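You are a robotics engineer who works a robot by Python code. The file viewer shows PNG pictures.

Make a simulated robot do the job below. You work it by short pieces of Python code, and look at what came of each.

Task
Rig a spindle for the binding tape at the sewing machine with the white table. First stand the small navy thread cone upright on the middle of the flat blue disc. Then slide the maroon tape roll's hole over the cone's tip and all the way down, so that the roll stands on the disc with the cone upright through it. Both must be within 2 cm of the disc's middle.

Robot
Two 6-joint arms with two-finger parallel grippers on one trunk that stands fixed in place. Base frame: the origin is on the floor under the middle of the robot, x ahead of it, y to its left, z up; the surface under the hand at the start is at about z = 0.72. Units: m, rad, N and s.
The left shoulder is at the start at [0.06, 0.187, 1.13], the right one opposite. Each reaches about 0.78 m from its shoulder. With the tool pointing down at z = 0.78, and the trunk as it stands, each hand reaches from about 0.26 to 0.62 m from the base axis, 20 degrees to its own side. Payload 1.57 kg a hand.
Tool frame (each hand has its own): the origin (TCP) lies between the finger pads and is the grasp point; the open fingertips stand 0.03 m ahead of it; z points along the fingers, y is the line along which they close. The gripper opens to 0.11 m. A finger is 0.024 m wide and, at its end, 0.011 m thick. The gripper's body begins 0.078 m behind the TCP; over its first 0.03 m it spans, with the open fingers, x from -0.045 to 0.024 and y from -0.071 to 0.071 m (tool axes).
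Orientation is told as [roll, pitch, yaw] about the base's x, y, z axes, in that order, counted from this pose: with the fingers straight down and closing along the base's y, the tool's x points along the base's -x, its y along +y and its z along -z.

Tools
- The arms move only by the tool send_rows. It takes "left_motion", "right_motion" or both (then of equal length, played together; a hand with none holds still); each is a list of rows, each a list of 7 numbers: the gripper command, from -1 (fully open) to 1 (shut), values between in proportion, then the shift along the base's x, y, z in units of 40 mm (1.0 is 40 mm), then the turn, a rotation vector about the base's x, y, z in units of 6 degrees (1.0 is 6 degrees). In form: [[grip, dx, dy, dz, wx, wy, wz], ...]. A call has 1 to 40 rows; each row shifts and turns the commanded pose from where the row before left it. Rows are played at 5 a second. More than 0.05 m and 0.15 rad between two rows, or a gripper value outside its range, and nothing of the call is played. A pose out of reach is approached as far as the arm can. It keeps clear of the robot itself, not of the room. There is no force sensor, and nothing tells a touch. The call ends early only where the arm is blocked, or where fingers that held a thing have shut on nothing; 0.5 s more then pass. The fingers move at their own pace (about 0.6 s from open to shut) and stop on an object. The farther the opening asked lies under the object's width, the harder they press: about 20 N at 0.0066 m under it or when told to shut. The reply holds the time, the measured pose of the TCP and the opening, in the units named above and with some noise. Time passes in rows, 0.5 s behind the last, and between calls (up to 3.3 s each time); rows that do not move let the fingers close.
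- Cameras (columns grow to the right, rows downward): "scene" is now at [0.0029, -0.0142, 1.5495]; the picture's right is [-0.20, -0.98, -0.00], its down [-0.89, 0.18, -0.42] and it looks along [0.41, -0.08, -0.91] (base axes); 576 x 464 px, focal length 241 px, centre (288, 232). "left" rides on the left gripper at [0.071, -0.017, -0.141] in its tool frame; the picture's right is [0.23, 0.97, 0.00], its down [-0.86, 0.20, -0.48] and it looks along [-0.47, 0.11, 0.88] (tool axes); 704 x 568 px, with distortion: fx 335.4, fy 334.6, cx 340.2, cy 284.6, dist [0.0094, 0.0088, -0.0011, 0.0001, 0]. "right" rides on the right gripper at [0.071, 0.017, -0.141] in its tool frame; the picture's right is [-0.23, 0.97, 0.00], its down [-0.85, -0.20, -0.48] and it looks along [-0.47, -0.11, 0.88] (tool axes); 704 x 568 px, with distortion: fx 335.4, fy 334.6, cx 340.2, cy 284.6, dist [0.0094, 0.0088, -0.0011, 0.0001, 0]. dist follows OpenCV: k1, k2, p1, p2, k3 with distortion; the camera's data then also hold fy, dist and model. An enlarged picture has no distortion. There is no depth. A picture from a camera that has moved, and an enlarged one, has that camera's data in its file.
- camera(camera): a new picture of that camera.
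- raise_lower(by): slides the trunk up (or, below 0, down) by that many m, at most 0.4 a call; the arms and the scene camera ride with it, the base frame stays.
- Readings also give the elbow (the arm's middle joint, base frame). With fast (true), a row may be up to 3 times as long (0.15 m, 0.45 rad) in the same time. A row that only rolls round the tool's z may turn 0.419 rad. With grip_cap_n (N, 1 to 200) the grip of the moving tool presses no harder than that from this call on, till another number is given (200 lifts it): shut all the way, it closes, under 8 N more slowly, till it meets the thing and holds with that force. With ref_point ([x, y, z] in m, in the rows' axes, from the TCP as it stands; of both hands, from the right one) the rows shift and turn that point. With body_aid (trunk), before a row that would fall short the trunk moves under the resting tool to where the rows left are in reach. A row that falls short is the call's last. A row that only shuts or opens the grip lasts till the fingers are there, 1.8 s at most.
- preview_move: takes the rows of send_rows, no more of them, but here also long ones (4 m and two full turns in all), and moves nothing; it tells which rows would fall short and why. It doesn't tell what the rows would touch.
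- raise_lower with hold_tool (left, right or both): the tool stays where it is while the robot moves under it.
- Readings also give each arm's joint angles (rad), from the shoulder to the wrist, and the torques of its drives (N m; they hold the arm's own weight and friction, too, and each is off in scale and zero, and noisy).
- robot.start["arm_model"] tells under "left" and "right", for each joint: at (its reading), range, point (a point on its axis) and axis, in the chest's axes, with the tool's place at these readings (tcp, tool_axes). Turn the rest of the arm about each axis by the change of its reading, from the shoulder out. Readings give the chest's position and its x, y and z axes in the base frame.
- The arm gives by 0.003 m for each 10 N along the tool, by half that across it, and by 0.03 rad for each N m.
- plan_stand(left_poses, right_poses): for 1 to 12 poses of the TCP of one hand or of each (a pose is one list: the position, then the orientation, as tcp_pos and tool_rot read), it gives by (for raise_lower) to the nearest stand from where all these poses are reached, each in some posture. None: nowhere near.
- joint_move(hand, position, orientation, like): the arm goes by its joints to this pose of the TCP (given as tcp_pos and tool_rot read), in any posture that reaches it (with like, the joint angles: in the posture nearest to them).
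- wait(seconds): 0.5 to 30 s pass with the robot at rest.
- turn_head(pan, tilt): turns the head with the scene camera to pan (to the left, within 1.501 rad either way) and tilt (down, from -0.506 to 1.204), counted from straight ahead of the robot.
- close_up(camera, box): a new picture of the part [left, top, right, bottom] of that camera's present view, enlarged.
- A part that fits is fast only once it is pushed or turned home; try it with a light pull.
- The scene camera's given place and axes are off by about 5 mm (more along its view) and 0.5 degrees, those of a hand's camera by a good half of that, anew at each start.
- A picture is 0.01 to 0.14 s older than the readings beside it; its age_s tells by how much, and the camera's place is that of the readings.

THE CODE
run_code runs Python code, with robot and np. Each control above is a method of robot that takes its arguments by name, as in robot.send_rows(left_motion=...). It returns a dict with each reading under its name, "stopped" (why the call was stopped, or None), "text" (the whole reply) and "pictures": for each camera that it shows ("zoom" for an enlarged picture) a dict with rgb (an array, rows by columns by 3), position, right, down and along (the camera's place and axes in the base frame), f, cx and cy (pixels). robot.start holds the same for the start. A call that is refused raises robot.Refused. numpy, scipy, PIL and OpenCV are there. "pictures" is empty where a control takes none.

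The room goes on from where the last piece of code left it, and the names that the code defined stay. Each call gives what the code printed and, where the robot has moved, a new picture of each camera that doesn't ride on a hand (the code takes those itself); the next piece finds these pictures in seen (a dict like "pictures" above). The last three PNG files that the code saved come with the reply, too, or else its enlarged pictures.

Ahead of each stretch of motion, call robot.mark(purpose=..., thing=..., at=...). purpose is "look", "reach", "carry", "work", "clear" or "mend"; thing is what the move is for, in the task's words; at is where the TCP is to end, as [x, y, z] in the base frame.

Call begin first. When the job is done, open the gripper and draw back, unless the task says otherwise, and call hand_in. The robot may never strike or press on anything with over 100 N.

Request:
begin()

```text
The code runs in /workdir/runs/start0.
time_s: 0.0
left_tcp_pos: [0.4054, 0.038, 1.0458]
left_tool_rot: [-0.001, 0.0, -0.001]
left_grip_width: 0.11
left_joint angles: [-0.407, 0.387, 0.0, 1.689, 0.0, 1.063, 0.407]
left_joint torques: [0.27, -9.94, -0.19, -4.5, -0.03, 0.0, 0.05]
left_elbow: [0.1874, 0.1302, 1.3815]
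right_tcp_pos: [0.3968, -0.3877, 0.9601]
right_tool_rot: [0.002, 0.002, -0.001]
right_grip_width: 0.1102
right_joint angles: [0.538, 0.574, 0.0, 1.747, 0.0, 0.82, -0.538]
right_joint torques: [0.21, -9.92, 0.29, -3.37, -0.02, 0.02, 0.2]
right_elbow: [0.2172, -0.2819, 1.3528]
trunk travel left (down, up): [-0.658, 0.332]
chest position: [0.0011, -0.0012, 1.1298]
chest axes: [[1.0, 0.0, -0.0012], [0.0, 1.0, 0.001], [0.0012, -0.001, 1.0]]
head pan, tilt: [-0.204, 1.134]
at 0 s; pictures: scene
```

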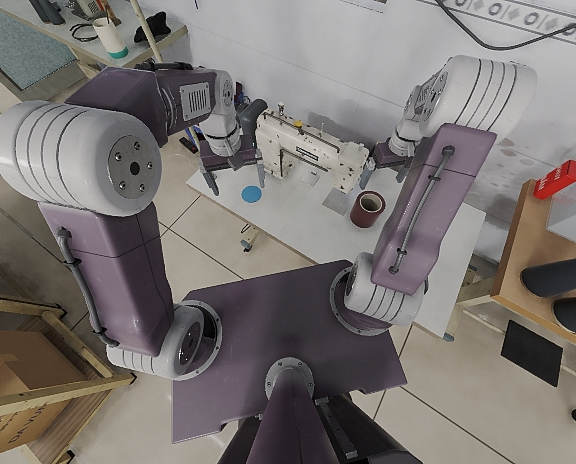

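```python
from PIL import Image
import json
def save(p,name): Image.fromarray(p['rgb']).save(name)
print({k:v for k,v in robot.start.items() if k not in('pictures',)})
s0=robot.start['pictures']['scene']
print({k:v for k,v in s0.items() if k!='rgb'})
z=robot.close_up(camera='scene',box=[180,80,420,270]); save(z['pictures']['zoom'],'z.png')
L=robot.camera(camera='left'); save(L['pictures']['left'],'l.png')
R=robot.camera(camera='right'); save(R['pictures']['right'],'r.png')
print({k:v for k,v in z['pictures']['zoom'].items() if k!='rgb'})
print({k:v for k,v in L['pictures']['left'].items() if k!='rgb'})
```

```text
{'stopped': None, 'text': 'time_s: 0.0\nleft_tcp_pos: [0.4054, 0.038, 1.0458]\nleft_tool_rot: [-0.001, 0.0, -0.001]\nleft_grip_width: 0.11\nleft_joint angles: [-0.407, 0.387, 0.0, 1.689, 0.0, 1.063, 0.407]\nleft_joint torques: [0.27, -9.94, -0.19, -4.5, -0.03, 0.0, 0.05]\nleft_elbow: [0.1874, 0.1302, 1.3815]\nright_tcp_pos: [0.3968, -0.3877, 0.9601]\nright_tool_rot: [0.002, 0.002, -0.001]\nright_grip_width: 0.1102\nright_joint angles: [0.538, 0.574, 0.0, 1.747, 0.0, 0.82, -0.538]\nright_joint torques: [0.21, -9.92, 0.29, -3.37, -0.02, 0.02, 0.2]\nright_elbow: [0.2172, -0.2819, 1.3528]\ntrunk travel left (down, up): [-0.658, 0.332]\nchest position: [0.0011, -0.0012, 1.1298]\nchest axes: [[1.0, 0.0, -0.0012], [0.0, 1.0, 0.001], [0.0012, -0.001, 1.0]]\nhead pan, tilt: [-0.204, 1.134]', 'time_s': 0.0, 'left_tcp_pos': [0.4054, 0.038, 1.0458], 'left_tool_rot': [-0.001, 0.0, -0.001], 'left_grip_width': 0.11, 'left_joint angles': [-0.407, 0.387, 0.0, 1.689, 0.0, 1.063, 0.407], 'left_joint torques': [0.27, -9.94, -0.19, -4.5, -0.03, 0.0, 0.05], 'left_elbow': [0.1874, 0.1302, 1.3815], 'right_tcp_pos': [0.3968, -0.3877, 0.9601], 'right_tool_rot': [0.002, 0.002, -0.001],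 'right_grip_width': 0.1102, 'right_joint angles': [0.538, 0.574, 0.0, 1.747, 0.0, 0.82, -0.538], 'right_joint torques': [0.21, -9.92, 0.29, -3.37, -0.02, 0.02, 0.2], 'right_elbow': [0.2172, -0.2819, 1.3528], 'trunk travel left (down, up)': [-0.658, 0.332], 'chest position': [0.0011, -0.0012, 1.1298], 'chest axes': [[1.0, 0.0, -0.0012], [0.0, 1.0, 0.001], [0.0012, -0.001, 1.0]], 'head pan, tilt': [-0.204, 1.134], 'arm_model': {'left': {'at': [-0.40736, 0.38746, 0.0, 1.69018, 0.0, 1.06325, 0.40719], 'range': [[-2.25147, 2.25147], [-0.31416, 2.70526], [0.0, 0.0], [0.03491, 2.56563], [-2.86234, 2.86234], [-0.95993, 2.00713], [-3.00197, 3.00197]], 'point': [[0.0587, 0.1884, -0.0998], [0.0586, 0.1885, 0.0002], [0.0883, 0.1757, 0.0796], [0.1858, 0.1337, 0.2523], [0.2653, 0.0994, 0.2426], [0.4025, 0.0402, 0.1599], [0.4027, 0.0401, 0.0899]], 'axis': [[-0.0012, 0.001, 1.0], [0.3962, 0.9181, -0.0004], [0.0, 0.0, 0.0], [0.3962, 0.9181, -0.0004], [-0.8033, 0.3469, 0.4842], [0.3963, 0.9181, -0.0004], [-0.0018, 0.0012, 1.0]], 'slides': [False, False, False, False, False, False, False], 'tcp': [0.403, 0.0399, -0.0831], 'tool_axes': [[-1.0, 0.0002, -0.0018], [0.0002, 1.0, -0.0012], [0.0018, -0.0012, -1.0]]}, 'right': {'at': [0.53669, 0.57491, 0.0, 1.74673, 0.0, 0.82013, -0.53669], 'range': [[-2.25147, 2.25147], [-0.31416, 2.70526], [0.0, 0.0], [0.03491, 2.56563], [-2.86234, 2.86234], [-0.95993, 2.00713], [-3.00197, 3.00197]], 'point': [[0.0587, -0.1863, -0.0994], [0.0586, -0.1862, 0.0006], [0.0986, -0.21, 0.0726], [0.2159, -0.2798, 0.2225], [0.2861, -0.3215, 0.1922], [0.3936, -0.3855, 0.0758], [0.3937, -0.3856, 0.0058]], 'axis': [[0.0012, -0.001, -1.0], [0.5114, 0.8594, -0.0002], [0.0, 0.0, 0.0], [0.5114, 0.8594, -0.0002], [0.6292, -0.3746, -0.6811], [0.5113, 0.8594, -0.0003], [0.0012,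 -0.001, -1.0]], 'slides': [False, False, False, False, False, False, False], 'tcp': [0.3939, -0.3858, -0.1672], 'tool_axes': [[-1.0, 0.0, -0.0012], [0.0, 1.0, -0.001], [0.0012, -0.001, -1.0]]}}}
{'position': array([ 0.0029, -0.0142,  1.5495]), 'right': array([-2.026e-01, -9.793e-01, -7.000e-04]), 'down': array([-0.8877,  0.184 , -0.4221]), 'along': array([ 0.4134, -0.0849, -0.9066]), 'f': 240.8, 'cx': 288.0, 'cy': 232.0, 'age_s': 0.025}
{'position': array([ 0.0029, -0.0142,  1.5495]), 'right': array([-2.026e-01, -9.793e-01, -7.000e-04]), 'down': array([-0.8877,  0.184 , -0.4221]), 'along': array([ 0.4134, -0.0849, -0.9066]), 'f': 578.0, 'cx': 259.2, 'cy': 368.8, 'age_s': 0.025}
{'position': array([0.334 , 0.0214, 1.1867]), 'right': array([-0.2282,  0.9736,  0.0011]), 'down': array([0.8547, 0.1999, 0.4789]), 'along': array([ 0.4661,  0.1103, -0.8779]), 'f': 335.4, 'cx': 340.2, 'cy': 284.6, 'fy': 334.6, 'dist': array([ 0.0094,  0.0088, -0.0011,  0.0001,  0.    ]), 'model': 'radial', 'age_s': 0.047}
at 0 s; pictures: z.png, l.png, r.png
```

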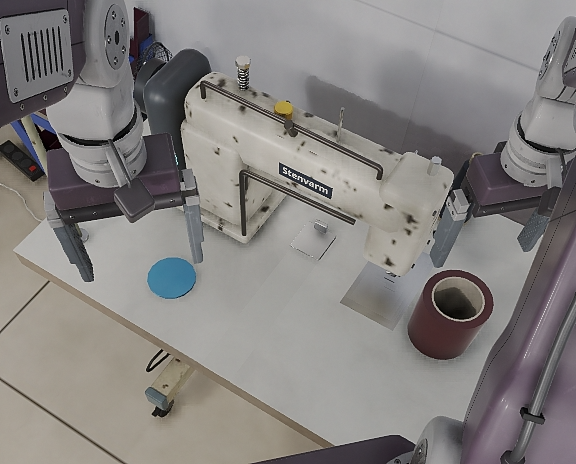

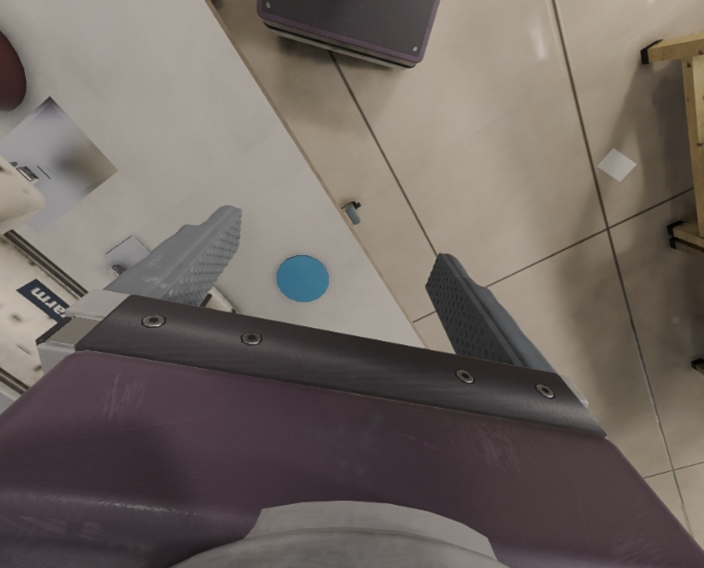

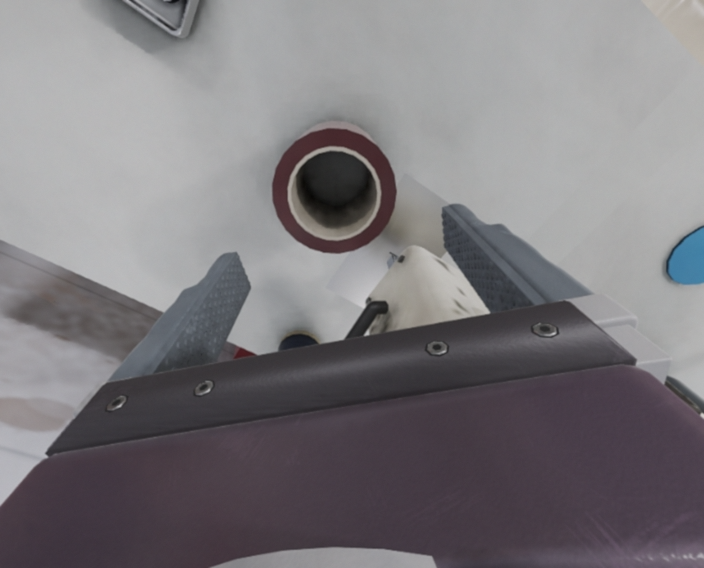

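```python
z=robot.close_up(camera='right',box=[220,280,380,400]); save(z['pictures']['zoom'],'z1.png')
z=robot.close_up(camera='scene',box=[340,110,460,240]); save(z['pictures']['zoom'],'z2.png')
z=robot.close_up(camera='scene',box=[400,150,576,380]); save(z['pictures']['zoom'],'z3.png')
print({k:v for k,v in R['pictures']['right'].items() if k!='rgb'})
```

```text
{'position': array([ 0.3257, -0.3719,  1.1001]), 'right': array([0.2277, 0.9737, 0.001 ]), 'down': array([ 0.8558, -0.2007,  0.4767]), 'along': array([ 0.4644, -0.1077, -0.8791]), 'f': 335.4, 'cx': 340.2, 'cy': 284.6, 'fy': 334.6, 'dist': array([ 0.0094,  0.0088, -0.0011,  0.0001,  0.    ]), 'model': 'radial', 'age_s': 0.043}
at 0 s; pictures: z1.png, z2.png, z3.png
```

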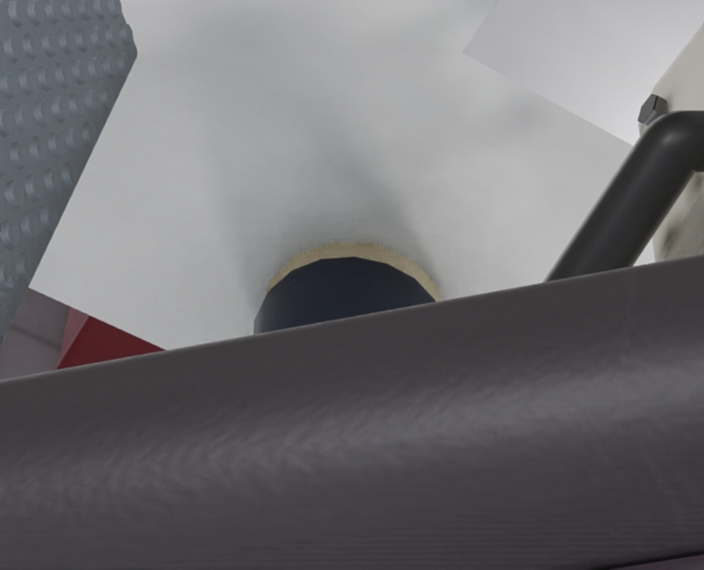

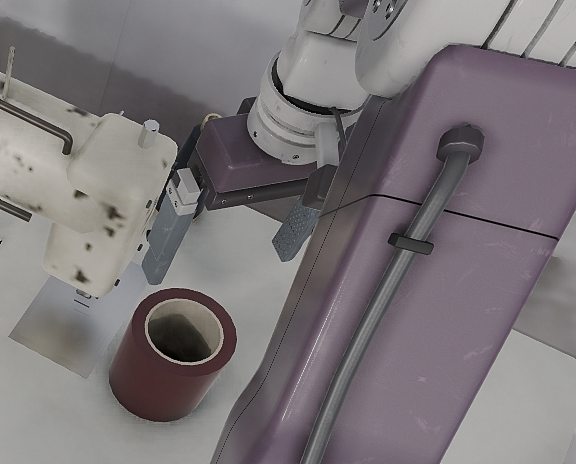

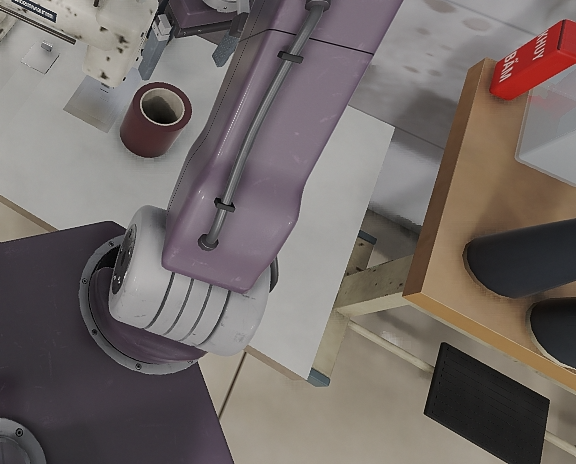

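```python
import cv2
from scipy.spatial.transform import Rotation as Ro
def ray(p,u,v):
    if 'dist' in p and p.get('dist') is not None:
        K=np.array([[p['f'],0,p['cx']],[0,p.get('fy',p['f']),p['cy']],[0,0,1]])
        x,y=cv2.undistortPoints(np.array([[[u,v]]],float),K,np.array(p['dist'],float))[0,0]
    else:
        x=(u-p['cx'])/p['f']; y=(v-p['cy'])/p.get('fy',p['f'])
    d=np.array(p['along'])+x*np.array(p['right'])+y*np.array(p['down'])
    return np.array(p['position']),d/np.linalg.norm(d)
def onz(p,u,v,z):
    o,d=ray(p,u,v); return o+d*(z-o[2])/d[2]
def tri(*rs):
    A=np.zeros((3,3));b=np.zeros(3)
    for o,d in rs:
        M=np.eye(3)-np.outer(d,d);A+=M;b+=M@o
    x=np.linalg.solve(A,b)
    return x,[float(np.linalg.norm(np.cross(x-o,d))) for o,d in rs]
def proj(p,X):
    X=np.atleast_2d(X)-np.array(p['position'])
    c=np.stack([X@np.array(p['right']),X@np.array(p['down']),X@np.array(p['along'])],1)
    K=np.array([[p['f'],0,p['cx']],[0,p.get('fy',p['f']),p['cy']],[0,0,1]])
    d=np.array(p['dist'],float) if p.get('dist') is not None else np.zeros(5)
    return cv2.projectPoints(c,np.zeros(3),np.zeros(3),K,d)[0][:,0]
np.set_printoptions(precision=4,suppress=True)
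l0=L['pictures']['left'];r0=R['pictures']['right']
print('disc',tri(ray(s0,251.6,194),ray(l0,302.5,278)))
print('disc',onz(s0,251.6,194,.72),onz(l0,302.5,278,.72))
print('roll top',tri(ray(s0,371,202.3),ray(r0,335,192)))
print('cone base near',onz(r0,299,331,.72))
zd=robot.close_up(camera='scene',box=[228,175,276,213])['pictures']['zoom'];save(zd,'z1.png')
zr=robot.close_up(camera='scene',box=[335,180,405,236])['pictures']['zoom'];save(zr,'z2.png')
zc=robot.close_up(camera='scene',box=[350,125,420,181])['pictures']['zoom'];save(zc,'z3.png')
```

```text
disc (array([0.596 , 0.0201, 0.697 ]), [0.00036792841499891577, 0.0003679284149989194])
disc [0.5798 0.0195 0.72  ] [0.5837 0.0198 0.72  ]
roll top (array([ 0.3861, -0.3902,  0.8271]), [0.00030284141423981225, 0.00030284141423973473])
cone base near [ 0.5852 -0.4912  0.72  ]
at 0 s; pictures: z1.png, z2.png, z3.png
```

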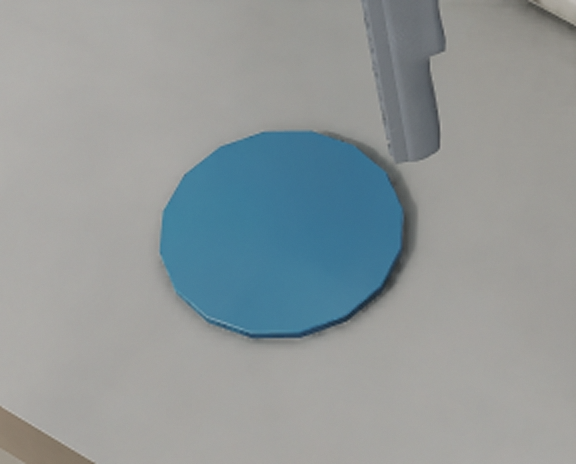

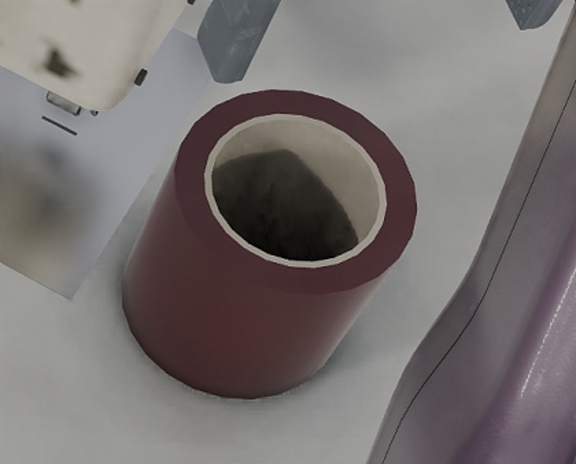

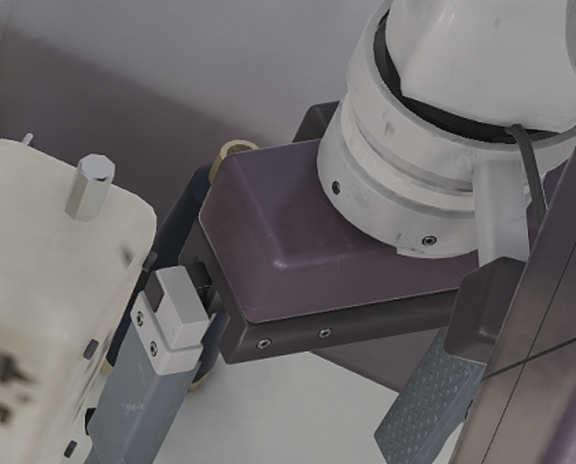

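```python
zrr=robot.close_up(camera='right',box=[255,110,425,270])['pictures']['zoom'];save(zrr,'z1.png')
zm=robot.close_up(camera='scene',box=[235,90,385,215])['pictures']['zoom'];save(zm,'z2.png')
zrm=robot.close_up(camera='right',box=[320,160,520,350])['pictures']['zoom'];save(zrm,'z3.png')
print(zrr['rgb'].shape,zm['rgb'].shape,zrm['rgb'].shape)
for z in(.80,.82,.84,.86,.88): print(z,onz(zc,238,155,z))
print(onz(zc,195,385,.72),onz(zc,103,368,.72))
```

```text
(570, 704, 3) (464, 576, 3) (570, 704, 3)
0.8 [ 0.6633 -0.5346  0.8   ]
0.82 [ 0.6457 -0.5207  0.82  ]
0.84 [ 0.6281 -0.5068  0.84  ]
0.86 [ 0.6104 -0.493   0.86  ]
0.88 [ 0.5928 -0.4791  0.88  ]
[ 0.587  -0.5108  0.72  ] [ 0.6074 -0.4674  0.72  ]
at 0 s; pictures: z1.png, z2.png, z3.png
```

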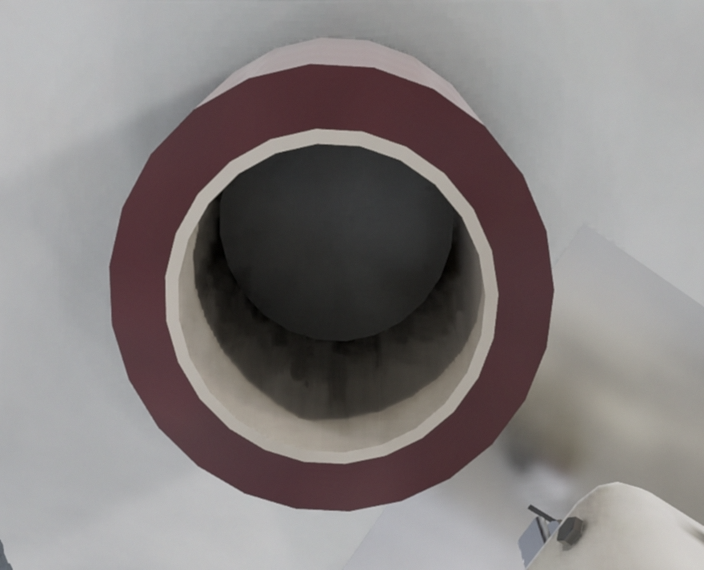

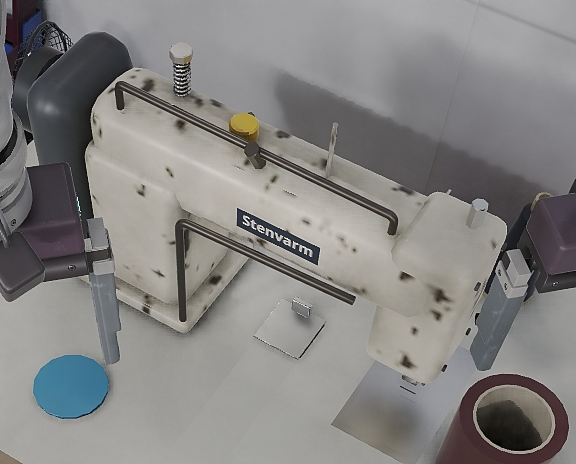

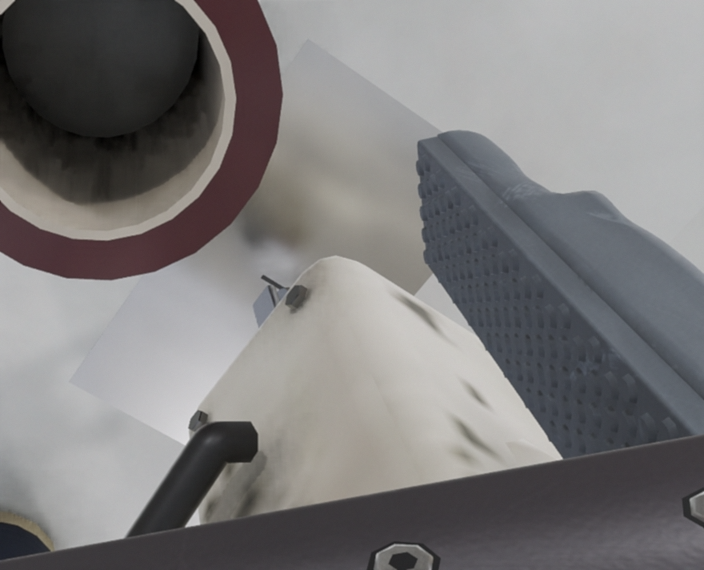

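```python
print('plate corner',tri(ray(zrm,308,40),ray(zr,72,299)))
print('plate corner2',tri(ray(zm,332,425),ray(l0,117,170)))
print('plate corner3',tri(ray(zrm,308,40),ray(l0,51,96)))
print('screw low',tri(ray(zrm,295,296),ray(zr,141,77)))
def circ(P):
    P=np.array(P)[:,:2];A=np.c_[2*P,np.ones(len(P))];s=np.linalg.lstsq(A,(P**2).sum(1),rcond=None)[0]
    r=np.sqrt(s[2]+s[0]**2+s[1]**2);return s[:2],round(r,4),round(float(np.std(np.linalg.norm(P-s[:2],axis=1))),4)
o_r=[(110,268),(123,209),(152,156),(311,64),(361,67),(523,175),(553,290),(525,402),(349,511),(232,492),(140,418)]
i_r=[(179,280),(320,143),(357,145),(483,293),(461,371),(346,451),(267,437),(203,383)]
o_s=[(175,172),(273,90),(351,104),(417,208),(395,262),(316,294),(203,236)]
i_s=[(213,175),(285,120),(380,200),(310,261)]
for z in(.81,.82,.827,.835):
    print(z,circ([onz(zrr,*p,z) for p in o_r]),circ([onz(zr,*p,z) for p in o_s]),circ([onz(zrr,*p,z) for p in i_r]))
for z in(.71,.72,.73):
    print('bottom',z,circ([onz(zr,*p,z) for p in [(122,292),(131,336),(168,377),(220,397),(250,399),(300,383),(322,364)]]),circ([onz(zrr,*p,z) for p in [(220,225),(240,290),(290,331),(340,341),(410,314),(452,245)]]))
dp=[(161,246),(168,197),(203,155),(265,131),(314,131),(357,147),(389,176),(403,217),(397,259),(345,314),(280,333),(215,322),(178,290)]
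print('disc',circ([onz(zd,*p,.724) for p in dp]))
print('base corner',onz(zm,185,335,.72),onz(zm,250,260,.72),onz(zm,76,280,.72),onz(l0,238,313,.72))
print('label',tri(ray(zm,318,265),ray(l0,36,279)))
print('rod end',tri(ray(zm,353,300),ray(l0,7,233)))
print('table edge',[onz(s0,*p,.72) for p in [(186,182),(317,263),(443,339),(486,212)]],onz(r0,0,240,.72),onz(r0,165,311,.72))
print('thing at',onz(r0,183,37,.72))
```

```text
plate corner (array([ 0.4062, -0.319 ,  0.7197]), [0.0021287837183115365, 0.002128783718311679])
plate corner2 (array([ 0.4844, -0.2559,  0.7027]), [0.0019641009291825507, 0.001964100929182405])
plate corner3 (array([ 0.4101, -0.3175,  0.7159]), [0.001147554109668327, 0.0011475541096682702])
screw low (array([ 0.4593, -0.3467,  0.8186]), [0.0015154767054023819, 0.001515476705402493])
0.81 (array([ 0.3943, -0.3932]), np.float64(0.0538), 0.0006) (array([ 0.3935, -0.3994]), np.float64(0.052), 0.0009) (array([ 0.3934, -0.3932]), np.float64(0.0368), 0.0003)
0.82 (array([ 0.392 , -0.3925]), np.float64(0.0519), 0.0006) (array([ 0.3882, -0.3942]), np.float64(0.0513), 0.0009) (array([ 0.3911, -0.3924]), np.float64(0.0355), 0.0003)
0.827 (array([ 0.3903, -0.392 ]), np.float64(0.0506), 0.0006) (array([ 0.3845, -0.3906]), np.float64(0.0508), 0.0009) (array([ 0.3894, -0.3919]), np.float64(0.0346), 0.0003)
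0.835 (array([ 0.3884, -0.3914]), np.float64(0.0491), 0.0006) (array([ 0.3803, -0.3864]), np.float64(0.0503), 0.0009) (array([ 0.3876, -0.3913]), np.float64(0.0336), 0.0003)
bottom 0.71 (array([ 0.391 , -0.3962]), np.float64(0.0513), 0.0004) (array([ 0.3926, -0.3923]), np.float64(0.0369), 0.0002)
bottom 0.72 (array([ 0.3863, -0.3916]), np.float64(0.0507), 0.0004) (array([ 0.3909, -0.3918]), np.float64(0.0359), 0.0002)
bottom 0.73 (array([ 0.3817, -0.3871]), np.float64(0.0501), 0.0004) (array([ 0.3891, -0.3913]), np.float64(0.035), 0.0002)
disc (array([0.5783, 0.0197]), np.float64(0.0415), 0.0003)
base corner [ 0.622 -0.117  0.72 ] [ 0.7136 -0.2137  0.72  ] [ 0.7258 -0.0069  0.72  ] [ 0.6729 -0.0729  0.72  ]
label (array([ 0.5539, -0.2359,  0.887 ]), [0.0018460308274717613, 0.0018460308274717981])
rod end (array([ 0.5148, -0.2611,  0.8765]), [0.0017194645883117266, 0.0017194645883119237])
table edge [array([0.6955, 0.2814, 0.72  ]), array([ 0.24  , -0.1688,  0.72  ]), array([-0.0816, -0.4943,  0.72  ]), array([ 0.3078, -0.8754,  0.72  ])] [ 0.3768 -0.7962  0.72  ] [ 0.5123 -0.6566  0.72  ]
thing at [ 0.2436 -0.4994  0.72  ]
at 0 s; pictures: none, as the robot has not moved
```

```python
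za=robot.close_up(camera='scene',box=[340,135,400,195])['pictures']['zoom'];save(za,'z1.png')
zb=robot.close_up(camera='right',box=[320,230,500,360])['pictures']['zoom'];save(zb,'z2.png')
zw=robot.close_up(camera='right',box=[0,0,300,450])['pictures']['zoom'];save(zw,'z3.png')
print('rod?',tri(ray(zrm,210,432),ray(zc,150,258)))
for z in (.84,.88,.92,.96): print(z,onz(zrm,250,441,z),onz(zrm,210,432,z),onz(zrm,150,530,z),proj(za,onz(zrm,210,432,z)),proj(za,onz(zrm,150,530,z)))
```

```text
rod? (array([ 0.445 , -0.3697,  0.9606]), [0.02744578763214555, 0.027445787632145717])
0.84 [ 0.4956 -0.3686  0.84  ] [ 0.4896 -0.3799  0.84  ] [ 0.5217 -0.4055  0.84  ] [[207.1218 324.9081]] [[236.3585 262.9524]]
0.88 [ 0.4695 -0.3691  0.88  ] [ 0.4644 -0.3787  0.88  ] [ 0.4915 -0.4004  0.88  ] [[247.0491 313.759 ]] [[272.6155 258.4421]]
0.92 [ 0.4433 -0.3696  0.92  ] [ 0.4392 -0.3775  0.92  ] [ 0.4614 -0.3952  0.92  ] [[291.755  301.2756]] [[313.3704 253.3724]]
0.96 [ 0.4172 -0.3701  0.96  ] [ 0.414  -0.3762  0.96  ] [ 0.4313 -0.39    0.96  ] [[342.1519 287.2031]] [[359.5153 247.6321]]
at 0 s; pictures: z1.png, z2.png, z3.png
```

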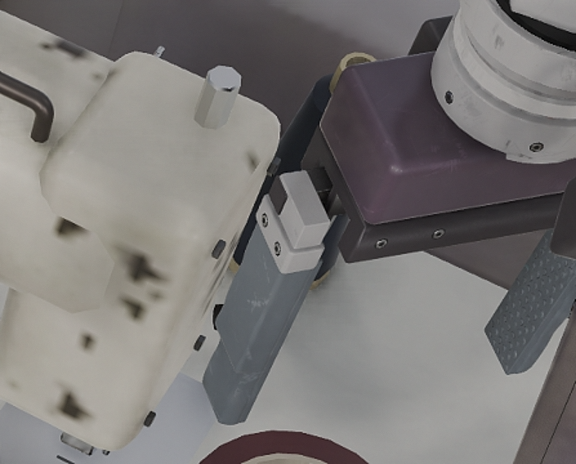

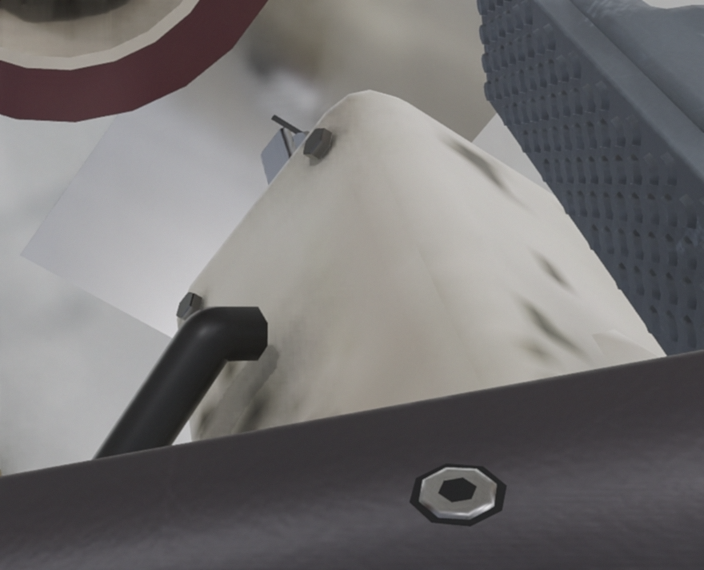

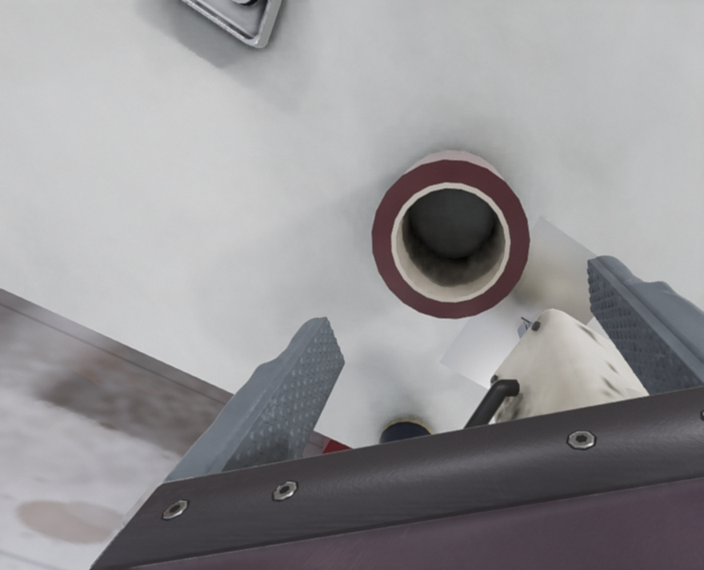

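```python
from scipy.interpolate import PchipInterpolator, CubicSpline
from scipy.spatial.transform import Slerp
R0=np.diag([-1.,1,-1])
def rot(tilt,az): return Ro.from_euler('xyz',[0,-np.radians(tilt),np.radians(az)])
cmd={h:[np.array(robot.start[h+'_tcp_pos']),Ro.from_euler('xyz',robot.start[h+'_tool_rot']),-1.0] for h in('left','right')}
def gw(w): return float(np.clip(1-2*w/0.11,-1,1))
def plan(h,wps,n=None,step=0.03,astep=0.1,ease=True,start=None):
    p,r,g=start or cmd[h]
    P=[p]+[np.array(w[0],float) for w in wps];Rs=[r];G=[g]
    for w in wps:
        Rs.append(w[1] if w[1] is not None else Rs[-1]);G.append(w[2] if w[2] is not None else G[-1])
    d=[max(np.linalg.norm(P[i+1]-P[i])/step,(Rs[i+1]*Rs[i].inv()).magnitude()/astep,1e-3) for i in range(len(wps))]
    t=np.r_[0,np.cumsum(d)]
    if n is None: n=int(np.ceil(t[-1]*(1.3 if ease else 1)))
    u=np.linspace(0,1,n+1)
    if ease: u=0.45*u+0.55*(3*u**2-2*u**3)
    s=np.clip(u*t[-1],0,t[-1])
    X=PchipInterpolator(t,np.array(P))(s);Q=Slerp(t,Ro.concatenate(Rs))(s);Gs=np.interp(s,t,G)
    rows=[[float(Gs[i+1]),*((X[i+1]-X[i])/0.04).tolist(),*((Q[i+1]*Q[i].inv()).as_rotvec()/np.radians(6)).tolist()] for i in range(n)]
    return rows,[X[-1],Q[-1],float(Gs[-1])],X
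def show(r):
    print('stopped:',r['stopped'],'t',r['time_s'])
    for h in('left','right'):
        print(h,r[h+'_tcp_pos'],r[h+'_tool_rot'],r[h+'_grip_width'],'cmd',cmd[h][0]);print('   q',r[h+'_joint angles'],'tau',r[h+'_joint torques'])
def go(h,wps,**k):
    ex={a:k.pop(a) for a in list(k) if a in('grip_cap_n',)}
    rows,end,_=plan(h,wps,**k)
    r=robot.send_rows(**{h+'_motion':rows},**ex);cmd[h]=end;show(r);return r
pre=[([0.42,-0.47,0.945],rot(18,5),gw(.10)),([0.50,-0.53,0.90],rot(48,12),gw(.085))]
rows,end,X=plan('right',pre);print(len(rows),X)
print(robot.preview_move(right_motion=rows)['text'])
for tl,az in[(48,0),(48,6),(48,12),(55,12),(60,15),(65,20)]:
    r2,_,_=plan('right',[([0.613,-0.497,0.805],rot(tl,az),None)],start=end)
    print(tl,az,robot.preview_move(right_motion=rows+r2)['text'])
```

```text
12 [[ 0.3968 -0.3877  0.9601]
 [ 0.3987 -0.4003  0.9587]
 [ 0.402  -0.4173  0.9564]
 [ 0.4068 -0.4368  0.9533]
 [ 0.4133 -0.456   0.9492]
 [ 0.4213 -0.4721  0.9442]
 [ 0.431  -0.4863  0.9384]
 [ 0.4426 -0.4996  0.9317]
 [ 0.4554 -0.5109  0.9245]
 [ 0.4685 -0.5195  0.9172]
 [ 0.481  -0.5253  0.9103]
 [ 0.4919 -0.5285  0.9044]
 [ 0.5    -0.53    0.9   ]]
every row is in reach
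48 0 every row is in reach
48 6 every row is in reach
48 12 every row is in reach
55 12 every row is in reach
60 15 every row is in reach
65 20 right hand would fall short: row 18, 19 (row 18: the arm is stretched; short by 0.011 m and 0.017 rad; the last pose is in reach with the trunk moved by -0.05 m; with body_aid the robot looks for a place from which the rows are in reach)
at 0 s; pictures: scene
```

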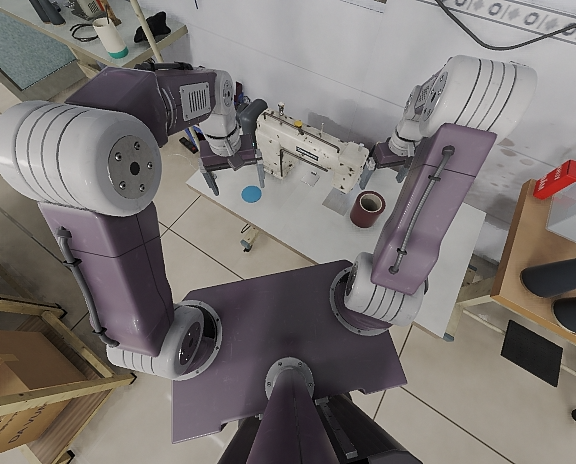

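```python
robot.mark(purpose='reach',thing='small navy thread cone',at=[0.613,-0.497,0.805])
r=go('right',pre)
r1=robot.camera(camera='right')['pictures']['right'];save(r1,'r.png')
zc1=robot.close_up(camera='scene',box=[340,125,420,190])['pictures']['zoom'];save(zc1,'z1.png')
```

```text
stopped: None t 2.9
left [0.4057, 0.0381, 1.0461] [0.001, 0.002, -0.001] 0.11 cmd [0.4054 0.038  1.0458]
   q [-0.405, 0.387, 0.0, 1.689, 0.0, 1.065, 0.405] tau [0.23, -10.26, -0.14, -4.62, -0.05, 0.06, 0.06]
right [0.4997, -0.5294, 0.9] [0.005, -0.837, 0.211] 0.0847 cmd [ 0.5  -0.53  0.9 ]
   q [0.965, 1.096, 0.0, 1.325, 1.25, 0.808, -2.138] tau [-0.4, -14.01, -0.41, -3.53, 0.6, 0.49, 0.15]
at 3 s; pictures: scene, r.png, z1.png
```

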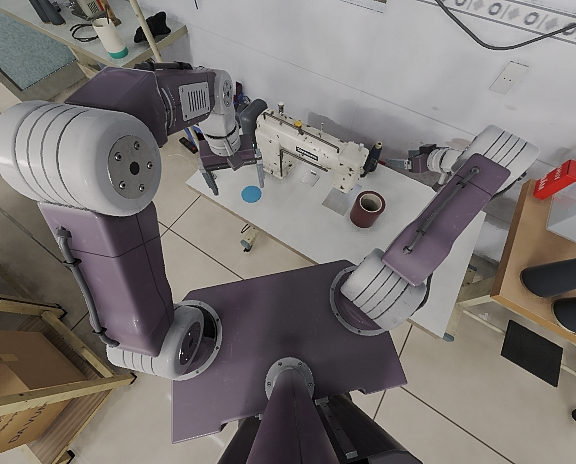

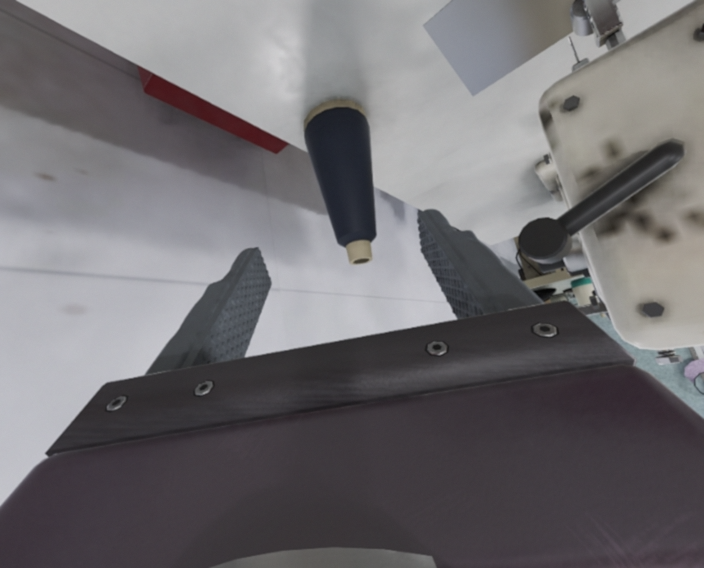

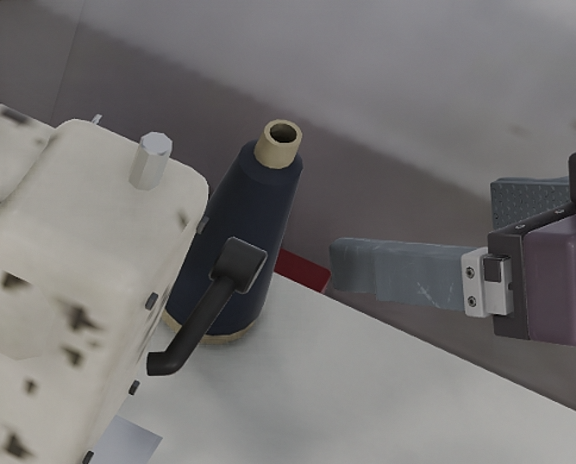

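```python
zr1=robot.close_up(camera='right',box=[240,85,460,275])['pictures']['zoom'];save(zr1,'z1.png')
print('tip',tri(ray(zc1,283,133),ray(r1,361,260)))
print('knob',tri(ray(zc1,238,265),ray(r1,545,243)))
print('elbow',tri(ray(zc1,168,362),ray(r1,672,151),ray(zrm,215,438)))
print('plate corner',tri(ray(zc1,162,438),ray(r1,473,96),ray(zrm,70,381)),tri(ray(r1,473,96),ray(zrm,70,381)))
```

```text
tip (array([ 0.6141, -0.4982,  0.8561]), [0.0007757985043201856, 0.0007757985043200846])
knob (array([ 0.505 , -0.42  ,  0.8953]), [0.0021278183746917994, 0.0021278183746920136])
elbow (array([ 0.4706, -0.378 ,  0.8732]), [0.001016071040204663, 0.0008231498724680856, 0.00021651671016960838])
plate corner (array([ 0.5011, -0.4225,  0.7805]), [0.017089233915561452, 0.020149933007193737, 0.008129629619153821]) (array([ 0.4958, -0.4304,  0.7984]), [0.011195544899175687, 0.011195544899175548])
at 3 s; pictures: z1.png
```

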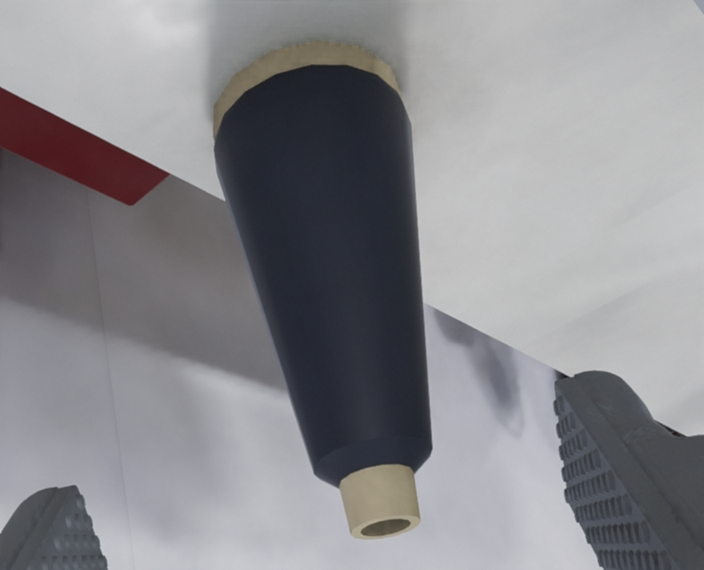

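```python
print('plate corner',tri(ray(zc1,162,438),ray(r1,424,26),ray(zrm,70,381)),tri(ray(r1,424,26),ray(zrm,70,381)))
tip,e=tri(ray(zc1,283,133),ray(zr1,385.5,527));print(tip,e)
def axd(p,u,v,c):
    o,d=ray(p,u,v);t=((np.array(c[:2])-o[:2])@d[:2])/(d[:2]@d[:2]);X=o+t*d
    n=np.array([-d[1],d[0]])/np.linalg.norm(d[:2]);return round(float((X[:2]-c[:2])@n),4),round(float(X[2]),4)
for uv in[(213,112),(399,80),(215,152),(412,123),(262,308),(423,300),(313,470),(432,447),(339,485),(415,473),(350,532),(421,520)]:print(uv,axd(zr1,*uv,tip))
for z in(.715,.72,.725):print(z,circ([onz(zr1,*p,z) for p in[(213,108),(232,75),(272,51),(315,41),(355,43),(385,59),(398,76)]]))
Rg=rot(48,12).as_matrix()@R0
print('knob in tool',Rg.T@(np.array([0.505,-0.42,0.895])-[0.614,-0.498,0.805]))
print('knob size',np.linalg.norm(np.array([0.505,-0.42,0.895])-r1['position'])*np.arccos(ray(r1,520,243)[1]@ray(r1,571,243)[1]))
```

```text
plate corner (array([ 0.5255, -0.4381,  0.7209]), [0.0021142180398194357, 0.002159764634213544, 0.0004513834435276001]) (array([ 0.5265, -0.4381,  0.7213]), [0.0011417838641476382, 0.0011417838641475404])
[ 0.6138 -0.4981  0.8568] [0.0011034315512914313, 0.0011034315512917533]
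(213, 112) (-0.0285, 0.7144)
(399, 80) (0.0301, 0.7191)
(215, 152) (-0.03, 0.729)
(412, 123) (0.031, 0.7352)
(262, 308) (-0.0241, 0.7842)
(423, 300) (0.0228, 0.7929)
(313, 470) (-0.0178, 0.8371)
(432, 447) (0.0165, 0.8376)
(339, 485) (-0.0113, 0.8429)
(415, 473) (0.0103, 0.844)
(350, 532) (-0.0107, 0.8572)
(421, 520) (0.0093, 0.8578)
0.715 (array([ 0.622 , -0.4965]), np.float64(0.0314), 0.0002)
0.72 (array([ 0.616 , -0.4976]), np.float64(0.0307), 0.0002)
0.725 (array([ 0.6099, -0.4987]), np.float64(0.03), 0.0002)
knob in tool [-0.0064  0.099  -0.1274]
knob size 0.022482642061083122
at 3 s; pictures: none, as the robot has not moved
```

```python
from scipy.optimize import least_squares
AM=robot.start['arm_model'];CH=np.array(robot.start['chest position']);CA=np.array(robot.start['chest axes']).T
def fk(h,q,dz=0):
    m=AM[h];Rm=np.eye(3);t=np.zeros(3);pts=[]
    for i in range(7):
        p=np.array(m['point'][i]);a=np.array(m['axis'][i]);pts.append(Rm@p+t)
        Ri=Ro.from_rotvec(a*(q[i]-m['at'][i])).as_matrix()
        t=Rm@(p-Ri@p)+t;Rm=Rm@Ri
    T=lambda x:CA@x+CH+[0,0,dz]
    return T(Rm@np.array(m['tcp'])+t),CA@Rm@np.array(m['tool_axes']).T,[T(p) for p in pts]
def ik(h,p,r,q0,dz=0):
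    idx=[0,1,3,4,5,6];rg=np.array(AM[h]['range'])[idx];Rt=r.as_matrix()@R0
    def f(x):
        q=np.zeros(7);q[idx]=x;a,b,_=fk(h,q,dz);return np.r_[a-p,0.2*Ro.from_matrix(b@Rt.T).as_rotvec()]
    s=least_squares(f,np.clip(np.array(q0)[idx],rg[:,0]+1e-4,rg[:,1]-1e-4),bounds=(rg[:,0],rg[:,1]));q=np.zeros(7);q[idx]=s.x;return q,round(float(np.linalg.norm(s.fun)),4)
q=np.array(r['right_joint angles']);print(fk('right',q)[0])
for tl,az in[(48,12),(48,15),(48,18),(52,16),(45,15)]:
    Rg=rot(tl,az).as_matrix()@R0
    r2,_,_=plan('right',[([0.615,-0.498,0.81],rot(tl,az),None)])
    print(tl,az,ik('right',np.array([0.615,-0.498,0.81]),rot(tl,az),q),Rg.T@(np.array([0.505,-0.42,0.895])-[0.615,-0.498,0.81]),robot.preview_move(right_motion=r2)['text'])
print('screw upper back',tri(ray(r1,652,309),ray(zc1,203,224)))
print('post',[onz(zc1,155,143,z) for z in(.96,.98,1.0)])
st=[np.array([0.615,-0.498,0.81]),rot(48,15),1]
car=[([0.605,-0.505,0.85],rot(48,15),None),([0.50,-0.525,0.94],rot(48,22),None),([0.385,-0.44,0.98],rot(48,35),None),([0.36,-0.30,0.98],rot(48,42),None),([0.44,-0.13,0.93],rot(48,35),None),([0.578,0.02,0.85],rot(48,20),None)]
rows,end,X=plan('right',car,start=st,step=0.036);print(len(rows),np.abs(np.linalg.norm(np.array(rows)[:,1:4],axis=1)).max()*.04)
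rr=st[1];qq=q
for w,x in zip(rows,X[1:]):
    rr=Ro.from_rotvec(np.array(w[4:])*np.radians(6))*rr;qq,e=ik('right',x,rr,qq);print(x,np.round(qq,2),e,fk('right',qq)[2][5])
```

```text
[ 0.4982 -0.5278  0.9015]
48 12 (array([ 0.7433,  1.6487,  0.    ,  0.4682,  1.049 ,  0.7736, -1.6491]), 0.0) [-0.002   0.0992 -0.1248] every row is in reach
48 15 (array([ 0.7513,  1.7491,  0.    ,  0.2486,  0.9567,  0.8723, -1.5529]), 0.003) [-0.0056  0.1038 -0.1208] right hand would fall short: row 7 (row 7: the arm is stretched; short by 0.003 m and 0.0 rad; another posture of the arm reaches the last pose; with body_aid the robot looks for a place from which the rows are in reach)
48 18 (array([ 0.7566,  1.7477,  0.    ,  0.2486,  0.9589,  0.8967, -1.5919]), 0.0085) [-0.0093  0.1082 -0.1167] right hand would fall short: row 7 (row 7: the arm is stretched; short by 0.014 m and 0.017 rad; the last pose is in reach with the trunk moved by -0.05 m; with body_aid the robot looks for a place from which the rows are in reach)
52 16 (array([ 0.7716,  1.7735,  0.    ,  0.2487,  1.0624,  0.8875, -1.6597]), 0.0039) [-0.0151  0.1053 -0.1187] right hand would fall short: row 7 (row 7: the arm is stretched; short by 0.005 m and 0.0 rad; the last pose is in reach with the trunk moved by -0.05 m; with body_aid the robot looks for a place from which the rows are in reach)
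45 15 (array([ 0.7364,  1.7315,  0.    ,  0.2486,  0.8775,  0.8705, -1.4817]), 0.0044) [ 0.0008  0.1038 -0.121 ] right hand would fall short: row 7 (row 7: the arm is stretched; short by 0.006 m and 0.0 rad; the last pose is in reach with the trunk moved by -0.05 m; with body_aid the robot looks for a place from which the rows are in reach)
screw upper back (array([ 0.4978, -0.386 ,  0.9381]), [0.0016399687693274072, 0.0016399687693276087])
post [array([ 0.528 , -0.3661,  0.96  ]), array([ 0.5102, -0.3542,  0.98  ]), array([ 0.4924, -0.3423,  1.    ])]
32 0.03788545677582584
[ 0.6127 -0.5004  0.8242] [ 0.76  1.72  0.    0.25  0.94  0.9  -1.53] 0.0002 [ 0.4381 -0.5468  0.9868]
[ 0.6086 -0.5032  0.8402] [ 0.77  1.79  0.    0.03  0.86  1.01 -1.4 ] 0.0011 [ 0.4351 -0.5513  1.0027]
[ 0.6022 -0.5062  0.856 ] [ 0.79  1.76  0.    0.03  0.85  1.05 -1.39] 0.0045 [ 0.4317 -0.5598  1.0186]
[ 0.5909 -0.5101  0.8727] [ 0.81  1.73  0.    0.03  0.84  1.12 -1.4 ] 0.008 [ 0.4244 -0.5715  1.0353]
[ 0.5743 -0.5145  0.8901] [ 0.85  1.7   0.    0.03  0.84  1.2  -1.41] 0.0129 [ 0.4128 -0.586   1.0529]
[ 0.5531 -0.5191  0.9075] [ 0.89  1.67  0.    0.03  0.83  1.29 -1.43] 0.0185 [ 0.3974 -0.6021  1.0704]
[ 0.529  -0.5229  0.9238] [ 0.93  1.64  0.    0.03  0.83  1.39 -1.45] 0.0244 [ 0.3793 -0.6181  1.0867]
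[ 0.5045 -0.5249  0.9377] [ 0.98  1.61  0.    0.03  0.83  1.48 -1.48] 0.0301 [ 0.3608 -0.6324  1.1003]
[ 0.4796 -0.5213  0.9494] [ 1.01  1.59  0.    0.03  0.84  1.57 -1.52] 0.0362 [ 0.3437 -0.6441  1.1113]
[ 0.4505 -0.5074  0.9611] [ 1.05  1.57  0.    0.03  0.84  1.69 -1.56] 0.0479 [ 0.3282 -0.6536  1.1212]
[ 0.4212 -0.4858  0.9712] [ 1.07  1.56  0.    0.03  0.83  1.81 -1.6 ] 0.0637 [ 0.3171 -0.66    1.1282]
[ 0.3968 -0.4601  0.9781] [ 1.08  1.55  0.    0.03  0.83  1.92 -1.64] 0.0803 [ 0.3134 -0.6619  1.1307]
[ 0.3828 -0.4342  0.98  ] [ 1.07  1.56  0.    0.03  0.83  1.99 -1.67] 0.0947 [ 0.3199 -0.6584  1.1275]
[ 0.3737 -0.4031  0.98  ] [ 1.03  1.57  0.    0.03  0.83  2.01 -1.67] 0.1132 [ 0.3377 -0.648   1.1192]
[ 0.3662 -0.3668  0.98  ] [ 0.97  1.59  0.    0.03  0.83  2.01 -1.67] 0.1357 [ 0.3641 -0.6306  1.1089]
[ 0.3614 -0.3292  0.98  ] [ 1.01  0.54  0.    2.19  1.11  0.97 -2.63] 0.0 [ 0.2242 -0.4466  1.1426]
[ 0.3601 -0.2946  0.9799] [ 0.94  0.49  0.    2.3   1.18  0.92 -2.7 ] 0.0 [ 0.2255 -0.4149  1.1425]
[ 0.3658 -0.2621  0.9763] [ 0.85  0.46  0.    2.41  1.35  0.87 -2.78] 0.0 [ 0.2285 -0.3795  1.139 ]
[ 0.378  -0.2305  0.9686] [ 0.72  0.46  0.    2.49  1.56  0.82 -2.88] 0.0 [ 0.2382 -0.3448  1.1312]
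[ 0.3943 -0.2     0.9583] [ 0.57  0.49  0.    2.52  1.79  0.8  -2.98] 0.0 [ 0.2521 -0.3113  1.1209]
[ 0.4125 -0.1713  0.9469] [ 0.42  0.53  0.    2.51  1.98  0.79 -3.  ] 0.0036 [ 0.2718 -0.2814  1.1124]
[ 0.4304 -0.1446  0.9358] [ 0.28  0.58  0.    2.47  2.14  0.77 -3.  ] 0.0069 [ 0.2911 -0.2534  1.1038]
[ 0.4465 -0.1201  0.926 ] [ 0.15  0.62  0.    2.43  2.28  0.75 -3.  ] 0.0091 [ 0.3067 -0.2259  1.0953]
[ 0.4627 -0.0973  0.9164] [ 0.04  0.67  0.    2.38  2.43  0.74 -3.  ] 0.0104 [ 0.3204 -0.1986  1.086 ]
[ 0.4792 -0.0763  0.9067] [-0.05  0.72  0.    2.31  2.56  0.72 -3.  ] 0.0107 [ 0.3336 -0.1729  1.0758]
[ 0.4957 -0.057   0.897 ] [-0.13  0.78  0.    2.24  2.67  0.7  -3.  ] 0.0105 [ 0.3466 -0.1491  1.0652]
[ 0.512  -0.0395  0.8877] [-0.2   0.83  0.    2.15  2.77  0.67 -3.  ] 0.0104 [ 0.3594 -0.1275  1.0548]
[ 0.5276 -0.0239  0.8787] [-0.25  0.88  0.    2.07  2.84  0.64 -3.  ] 0.0104 [ 0.3723 -0.1082  1.0451]
[ 0.5423 -0.0101  0.8703] [-0.27  0.94  0.    1.98  2.86  0.61 -3.  ] 0.0123 [ 0.3862 -0.0965  1.0355]
[0.5558 0.0018 0.8626] [-0.29  0.98  0.    1.89  2.86  0.55 -2.97] 0.0163 [ 0.4013 -0.0854  1.0288]
[0.5678 0.0118 0.8558] [-0.31  1.02  0.    1.8   2.86  0.5  -2.94] 0.0193 [ 0.4148 -0.0753  1.0231]
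[0.578 0.02  0.85 ] [-0.32  1.06  0.    1.72  2.86  0.46 -2.91] 0.0217 [ 0.4261 -0.0666  1.0182]
at 3 s; pictures: scene
```

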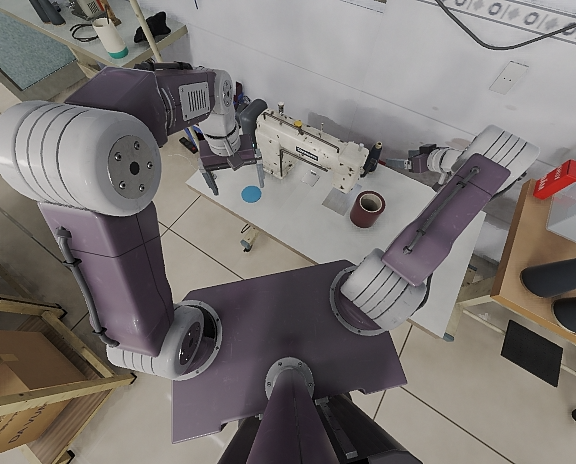

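```python
AM['right']['range'][3][0]=0.25;AM['left']['range'][3][0]=0.25
def trace(h,wps,st,q0,pr=True,**k):
    rows,end,X=plan(h,wps,start=st,**k);rr=st[1];qq=np.array(q0);out=[]
    for w,x in zip(rows,X[1:]):
        rr=Ro.from_rotvec(np.array(w[4:])*np.radians(6))*rr;qq,e=ik(h,x,rr,qq);out.append(qq)
        if pr:print(x,np.round(qq,2),e)
    return rows,end,np.array(out)
st=[np.array([0.615,-0.498,0.81]),rot(48,12),1];qg=ik('right',st[0],st[1],q)[0]
car=[([0.608,-0.503,0.85],rot(48,12),None),([0.51,-0.52,0.96],rot(48,18),None),([0.40,-0.43,1.04],rot(48,30),None),([0.38,-0.29,1.05],rot(48,42),None),([0.46,-0.12,0.98],rot(48,48),None),([0.578,0.02,0.85],rot(48,48),None)]
rows,end,Q=trace('right',car,st,qg,step=0.038)
print(ik('right',np.array([0.578,0.02,0.815]),rot(48,48),Q[-1]))
```

```text
[ 0.6134 -0.4998  0.8247] [ 0.75  1.57  0.    0.58  1.08  0.76 -1.69] 0.0
[ 0.6102 -0.5019  0.8415] [ 0.76  1.49  0.    0.68  1.1   0.76 -1.73] 0.0
[ 0.6049 -0.5043  0.8589] [ 0.77  1.43  0.    0.76  1.1   0.77 -1.75] 0.0
[ 0.5948 -0.5075  0.8774] [ 0.79  1.35  0.    0.84  1.11  0.79 -1.78] 0.0
[ 0.5795 -0.5112  0.8969] [ 0.82  1.27  0.    0.94  1.11  0.81 -1.83] 0.0
[ 0.5598 -0.515   0.9168] [ 0.86  1.19  0.    1.04  1.11  0.85 -1.87] 0.0
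[ 0.5373 -0.5182  0.9367] [ 0.9   1.11  0.    1.13  1.1   0.89 -1.92] 0.0
[ 0.5147 -0.5199  0.9559] [ 0.94  1.03  0.    1.21  1.08  0.93 -1.95] 0.0
[ 0.4921 -0.5167  0.975 ] [ 0.98  0.96  0.    1.28  1.05  0.98 -1.98] 0.0
[ 0.4657 -0.5038  0.9954] [ 1.02  0.86  0.    1.4   1.03  1.02 -2.04] 0.0
[ 0.4387 -0.4831  1.0148] [ 1.05  0.74  0.    1.55  1.02  1.05 -2.1 ] 0.0
[ 0.4153 -0.4577  1.0306] [ 1.07  0.64  0.    1.68  1.    1.08 -2.16] 0.0
[ 0.4004 -0.4313  1.0398] [ 1.07  0.56  0.    1.8   0.99  1.09 -2.21] 0.0
[ 0.3925 -0.4011  1.0439] [ 1.04  0.49  0.    1.9   0.99  1.09 -2.26] 0.0
[ 0.386  -0.3638  1.0471] [ 1.    0.41  0.    2.02  1.    1.07 -2.31] 0.0
[ 0.3815 -0.3244  1.0493] [ 0.94  0.34  0.    2.13  1.03  1.05 -2.34] 0.0
[ 0.38   -0.2881  1.05  ] [ 0.87  0.29  0.    2.22  1.06  1.02 -2.37] 0.0
[ 0.385  -0.2549  1.0458] [ 0.78  0.25  0.    2.3   1.13  0.96 -2.39] 0.0
[ 0.3971 -0.2226  1.0357] [ 0.66  0.26  0.    2.34  1.24  0.89 -2.44] 0.0
[ 0.4135 -0.1917  1.0217] [ 0.53  0.31  0.    2.36  1.38  0.82 -2.49] 0.0
[ 0.4317 -0.1628  1.0058] [ 0.4   0.37  0.    2.34  1.52  0.77 -2.56] 0.0
[ 0.4495 -0.1362  0.9899] [ 0.3   0.45  0.    2.31  1.64  0.74 -2.61] 0.0
[ 0.4649 -0.1123  0.9753] [ 0.2   0.52  0.    2.26  1.75  0.71 -2.66] 0.0
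[ 0.4797 -0.0902  0.9604] [ 0.12  0.59  0.    2.21  1.86  0.69 -2.7 ] 0.0
[ 0.4944 -0.07    0.945 ] [ 0.05  0.66  0.    2.15  1.95  0.67 -2.73] 0.0
[ 0.5088 -0.0515  0.9294] [-0.01  0.74  0.    2.08  2.01  0.65 -2.74] 0.0
[ 0.5228 -0.0349  0.9139] [-0.05  0.81  0.    2.    2.06  0.64 -2.75] 0.0
[ 0.536  -0.0203  0.8989] [-0.09  0.88  0.    1.92  2.09  0.62 -2.74] 0.0
[ 0.5484 -0.0075  0.8847] [-0.12  0.94  0.    1.84  2.11  0.6  -2.72] 0.0
[0.5596 0.0035 0.8716] [-0.15  1.    0.    1.76  2.11  0.58 -2.7 ] 0.0
[0.5695 0.0126 0.86  ] [-0.17  1.06  0.    1.68  2.11  0.57 -2.67] 0.0
[0.578 0.02  0.85 ] [-0.18  1.11  0.    1.61  2.1   0.55 -2.64] 0.0
(array([-0.1821,  1.215 ,  0.    ,  1.5447,  2.1511,  0.5727, -2.7086]), 0.0)
at 3 s; pictures: none, as the robot has not moved
```

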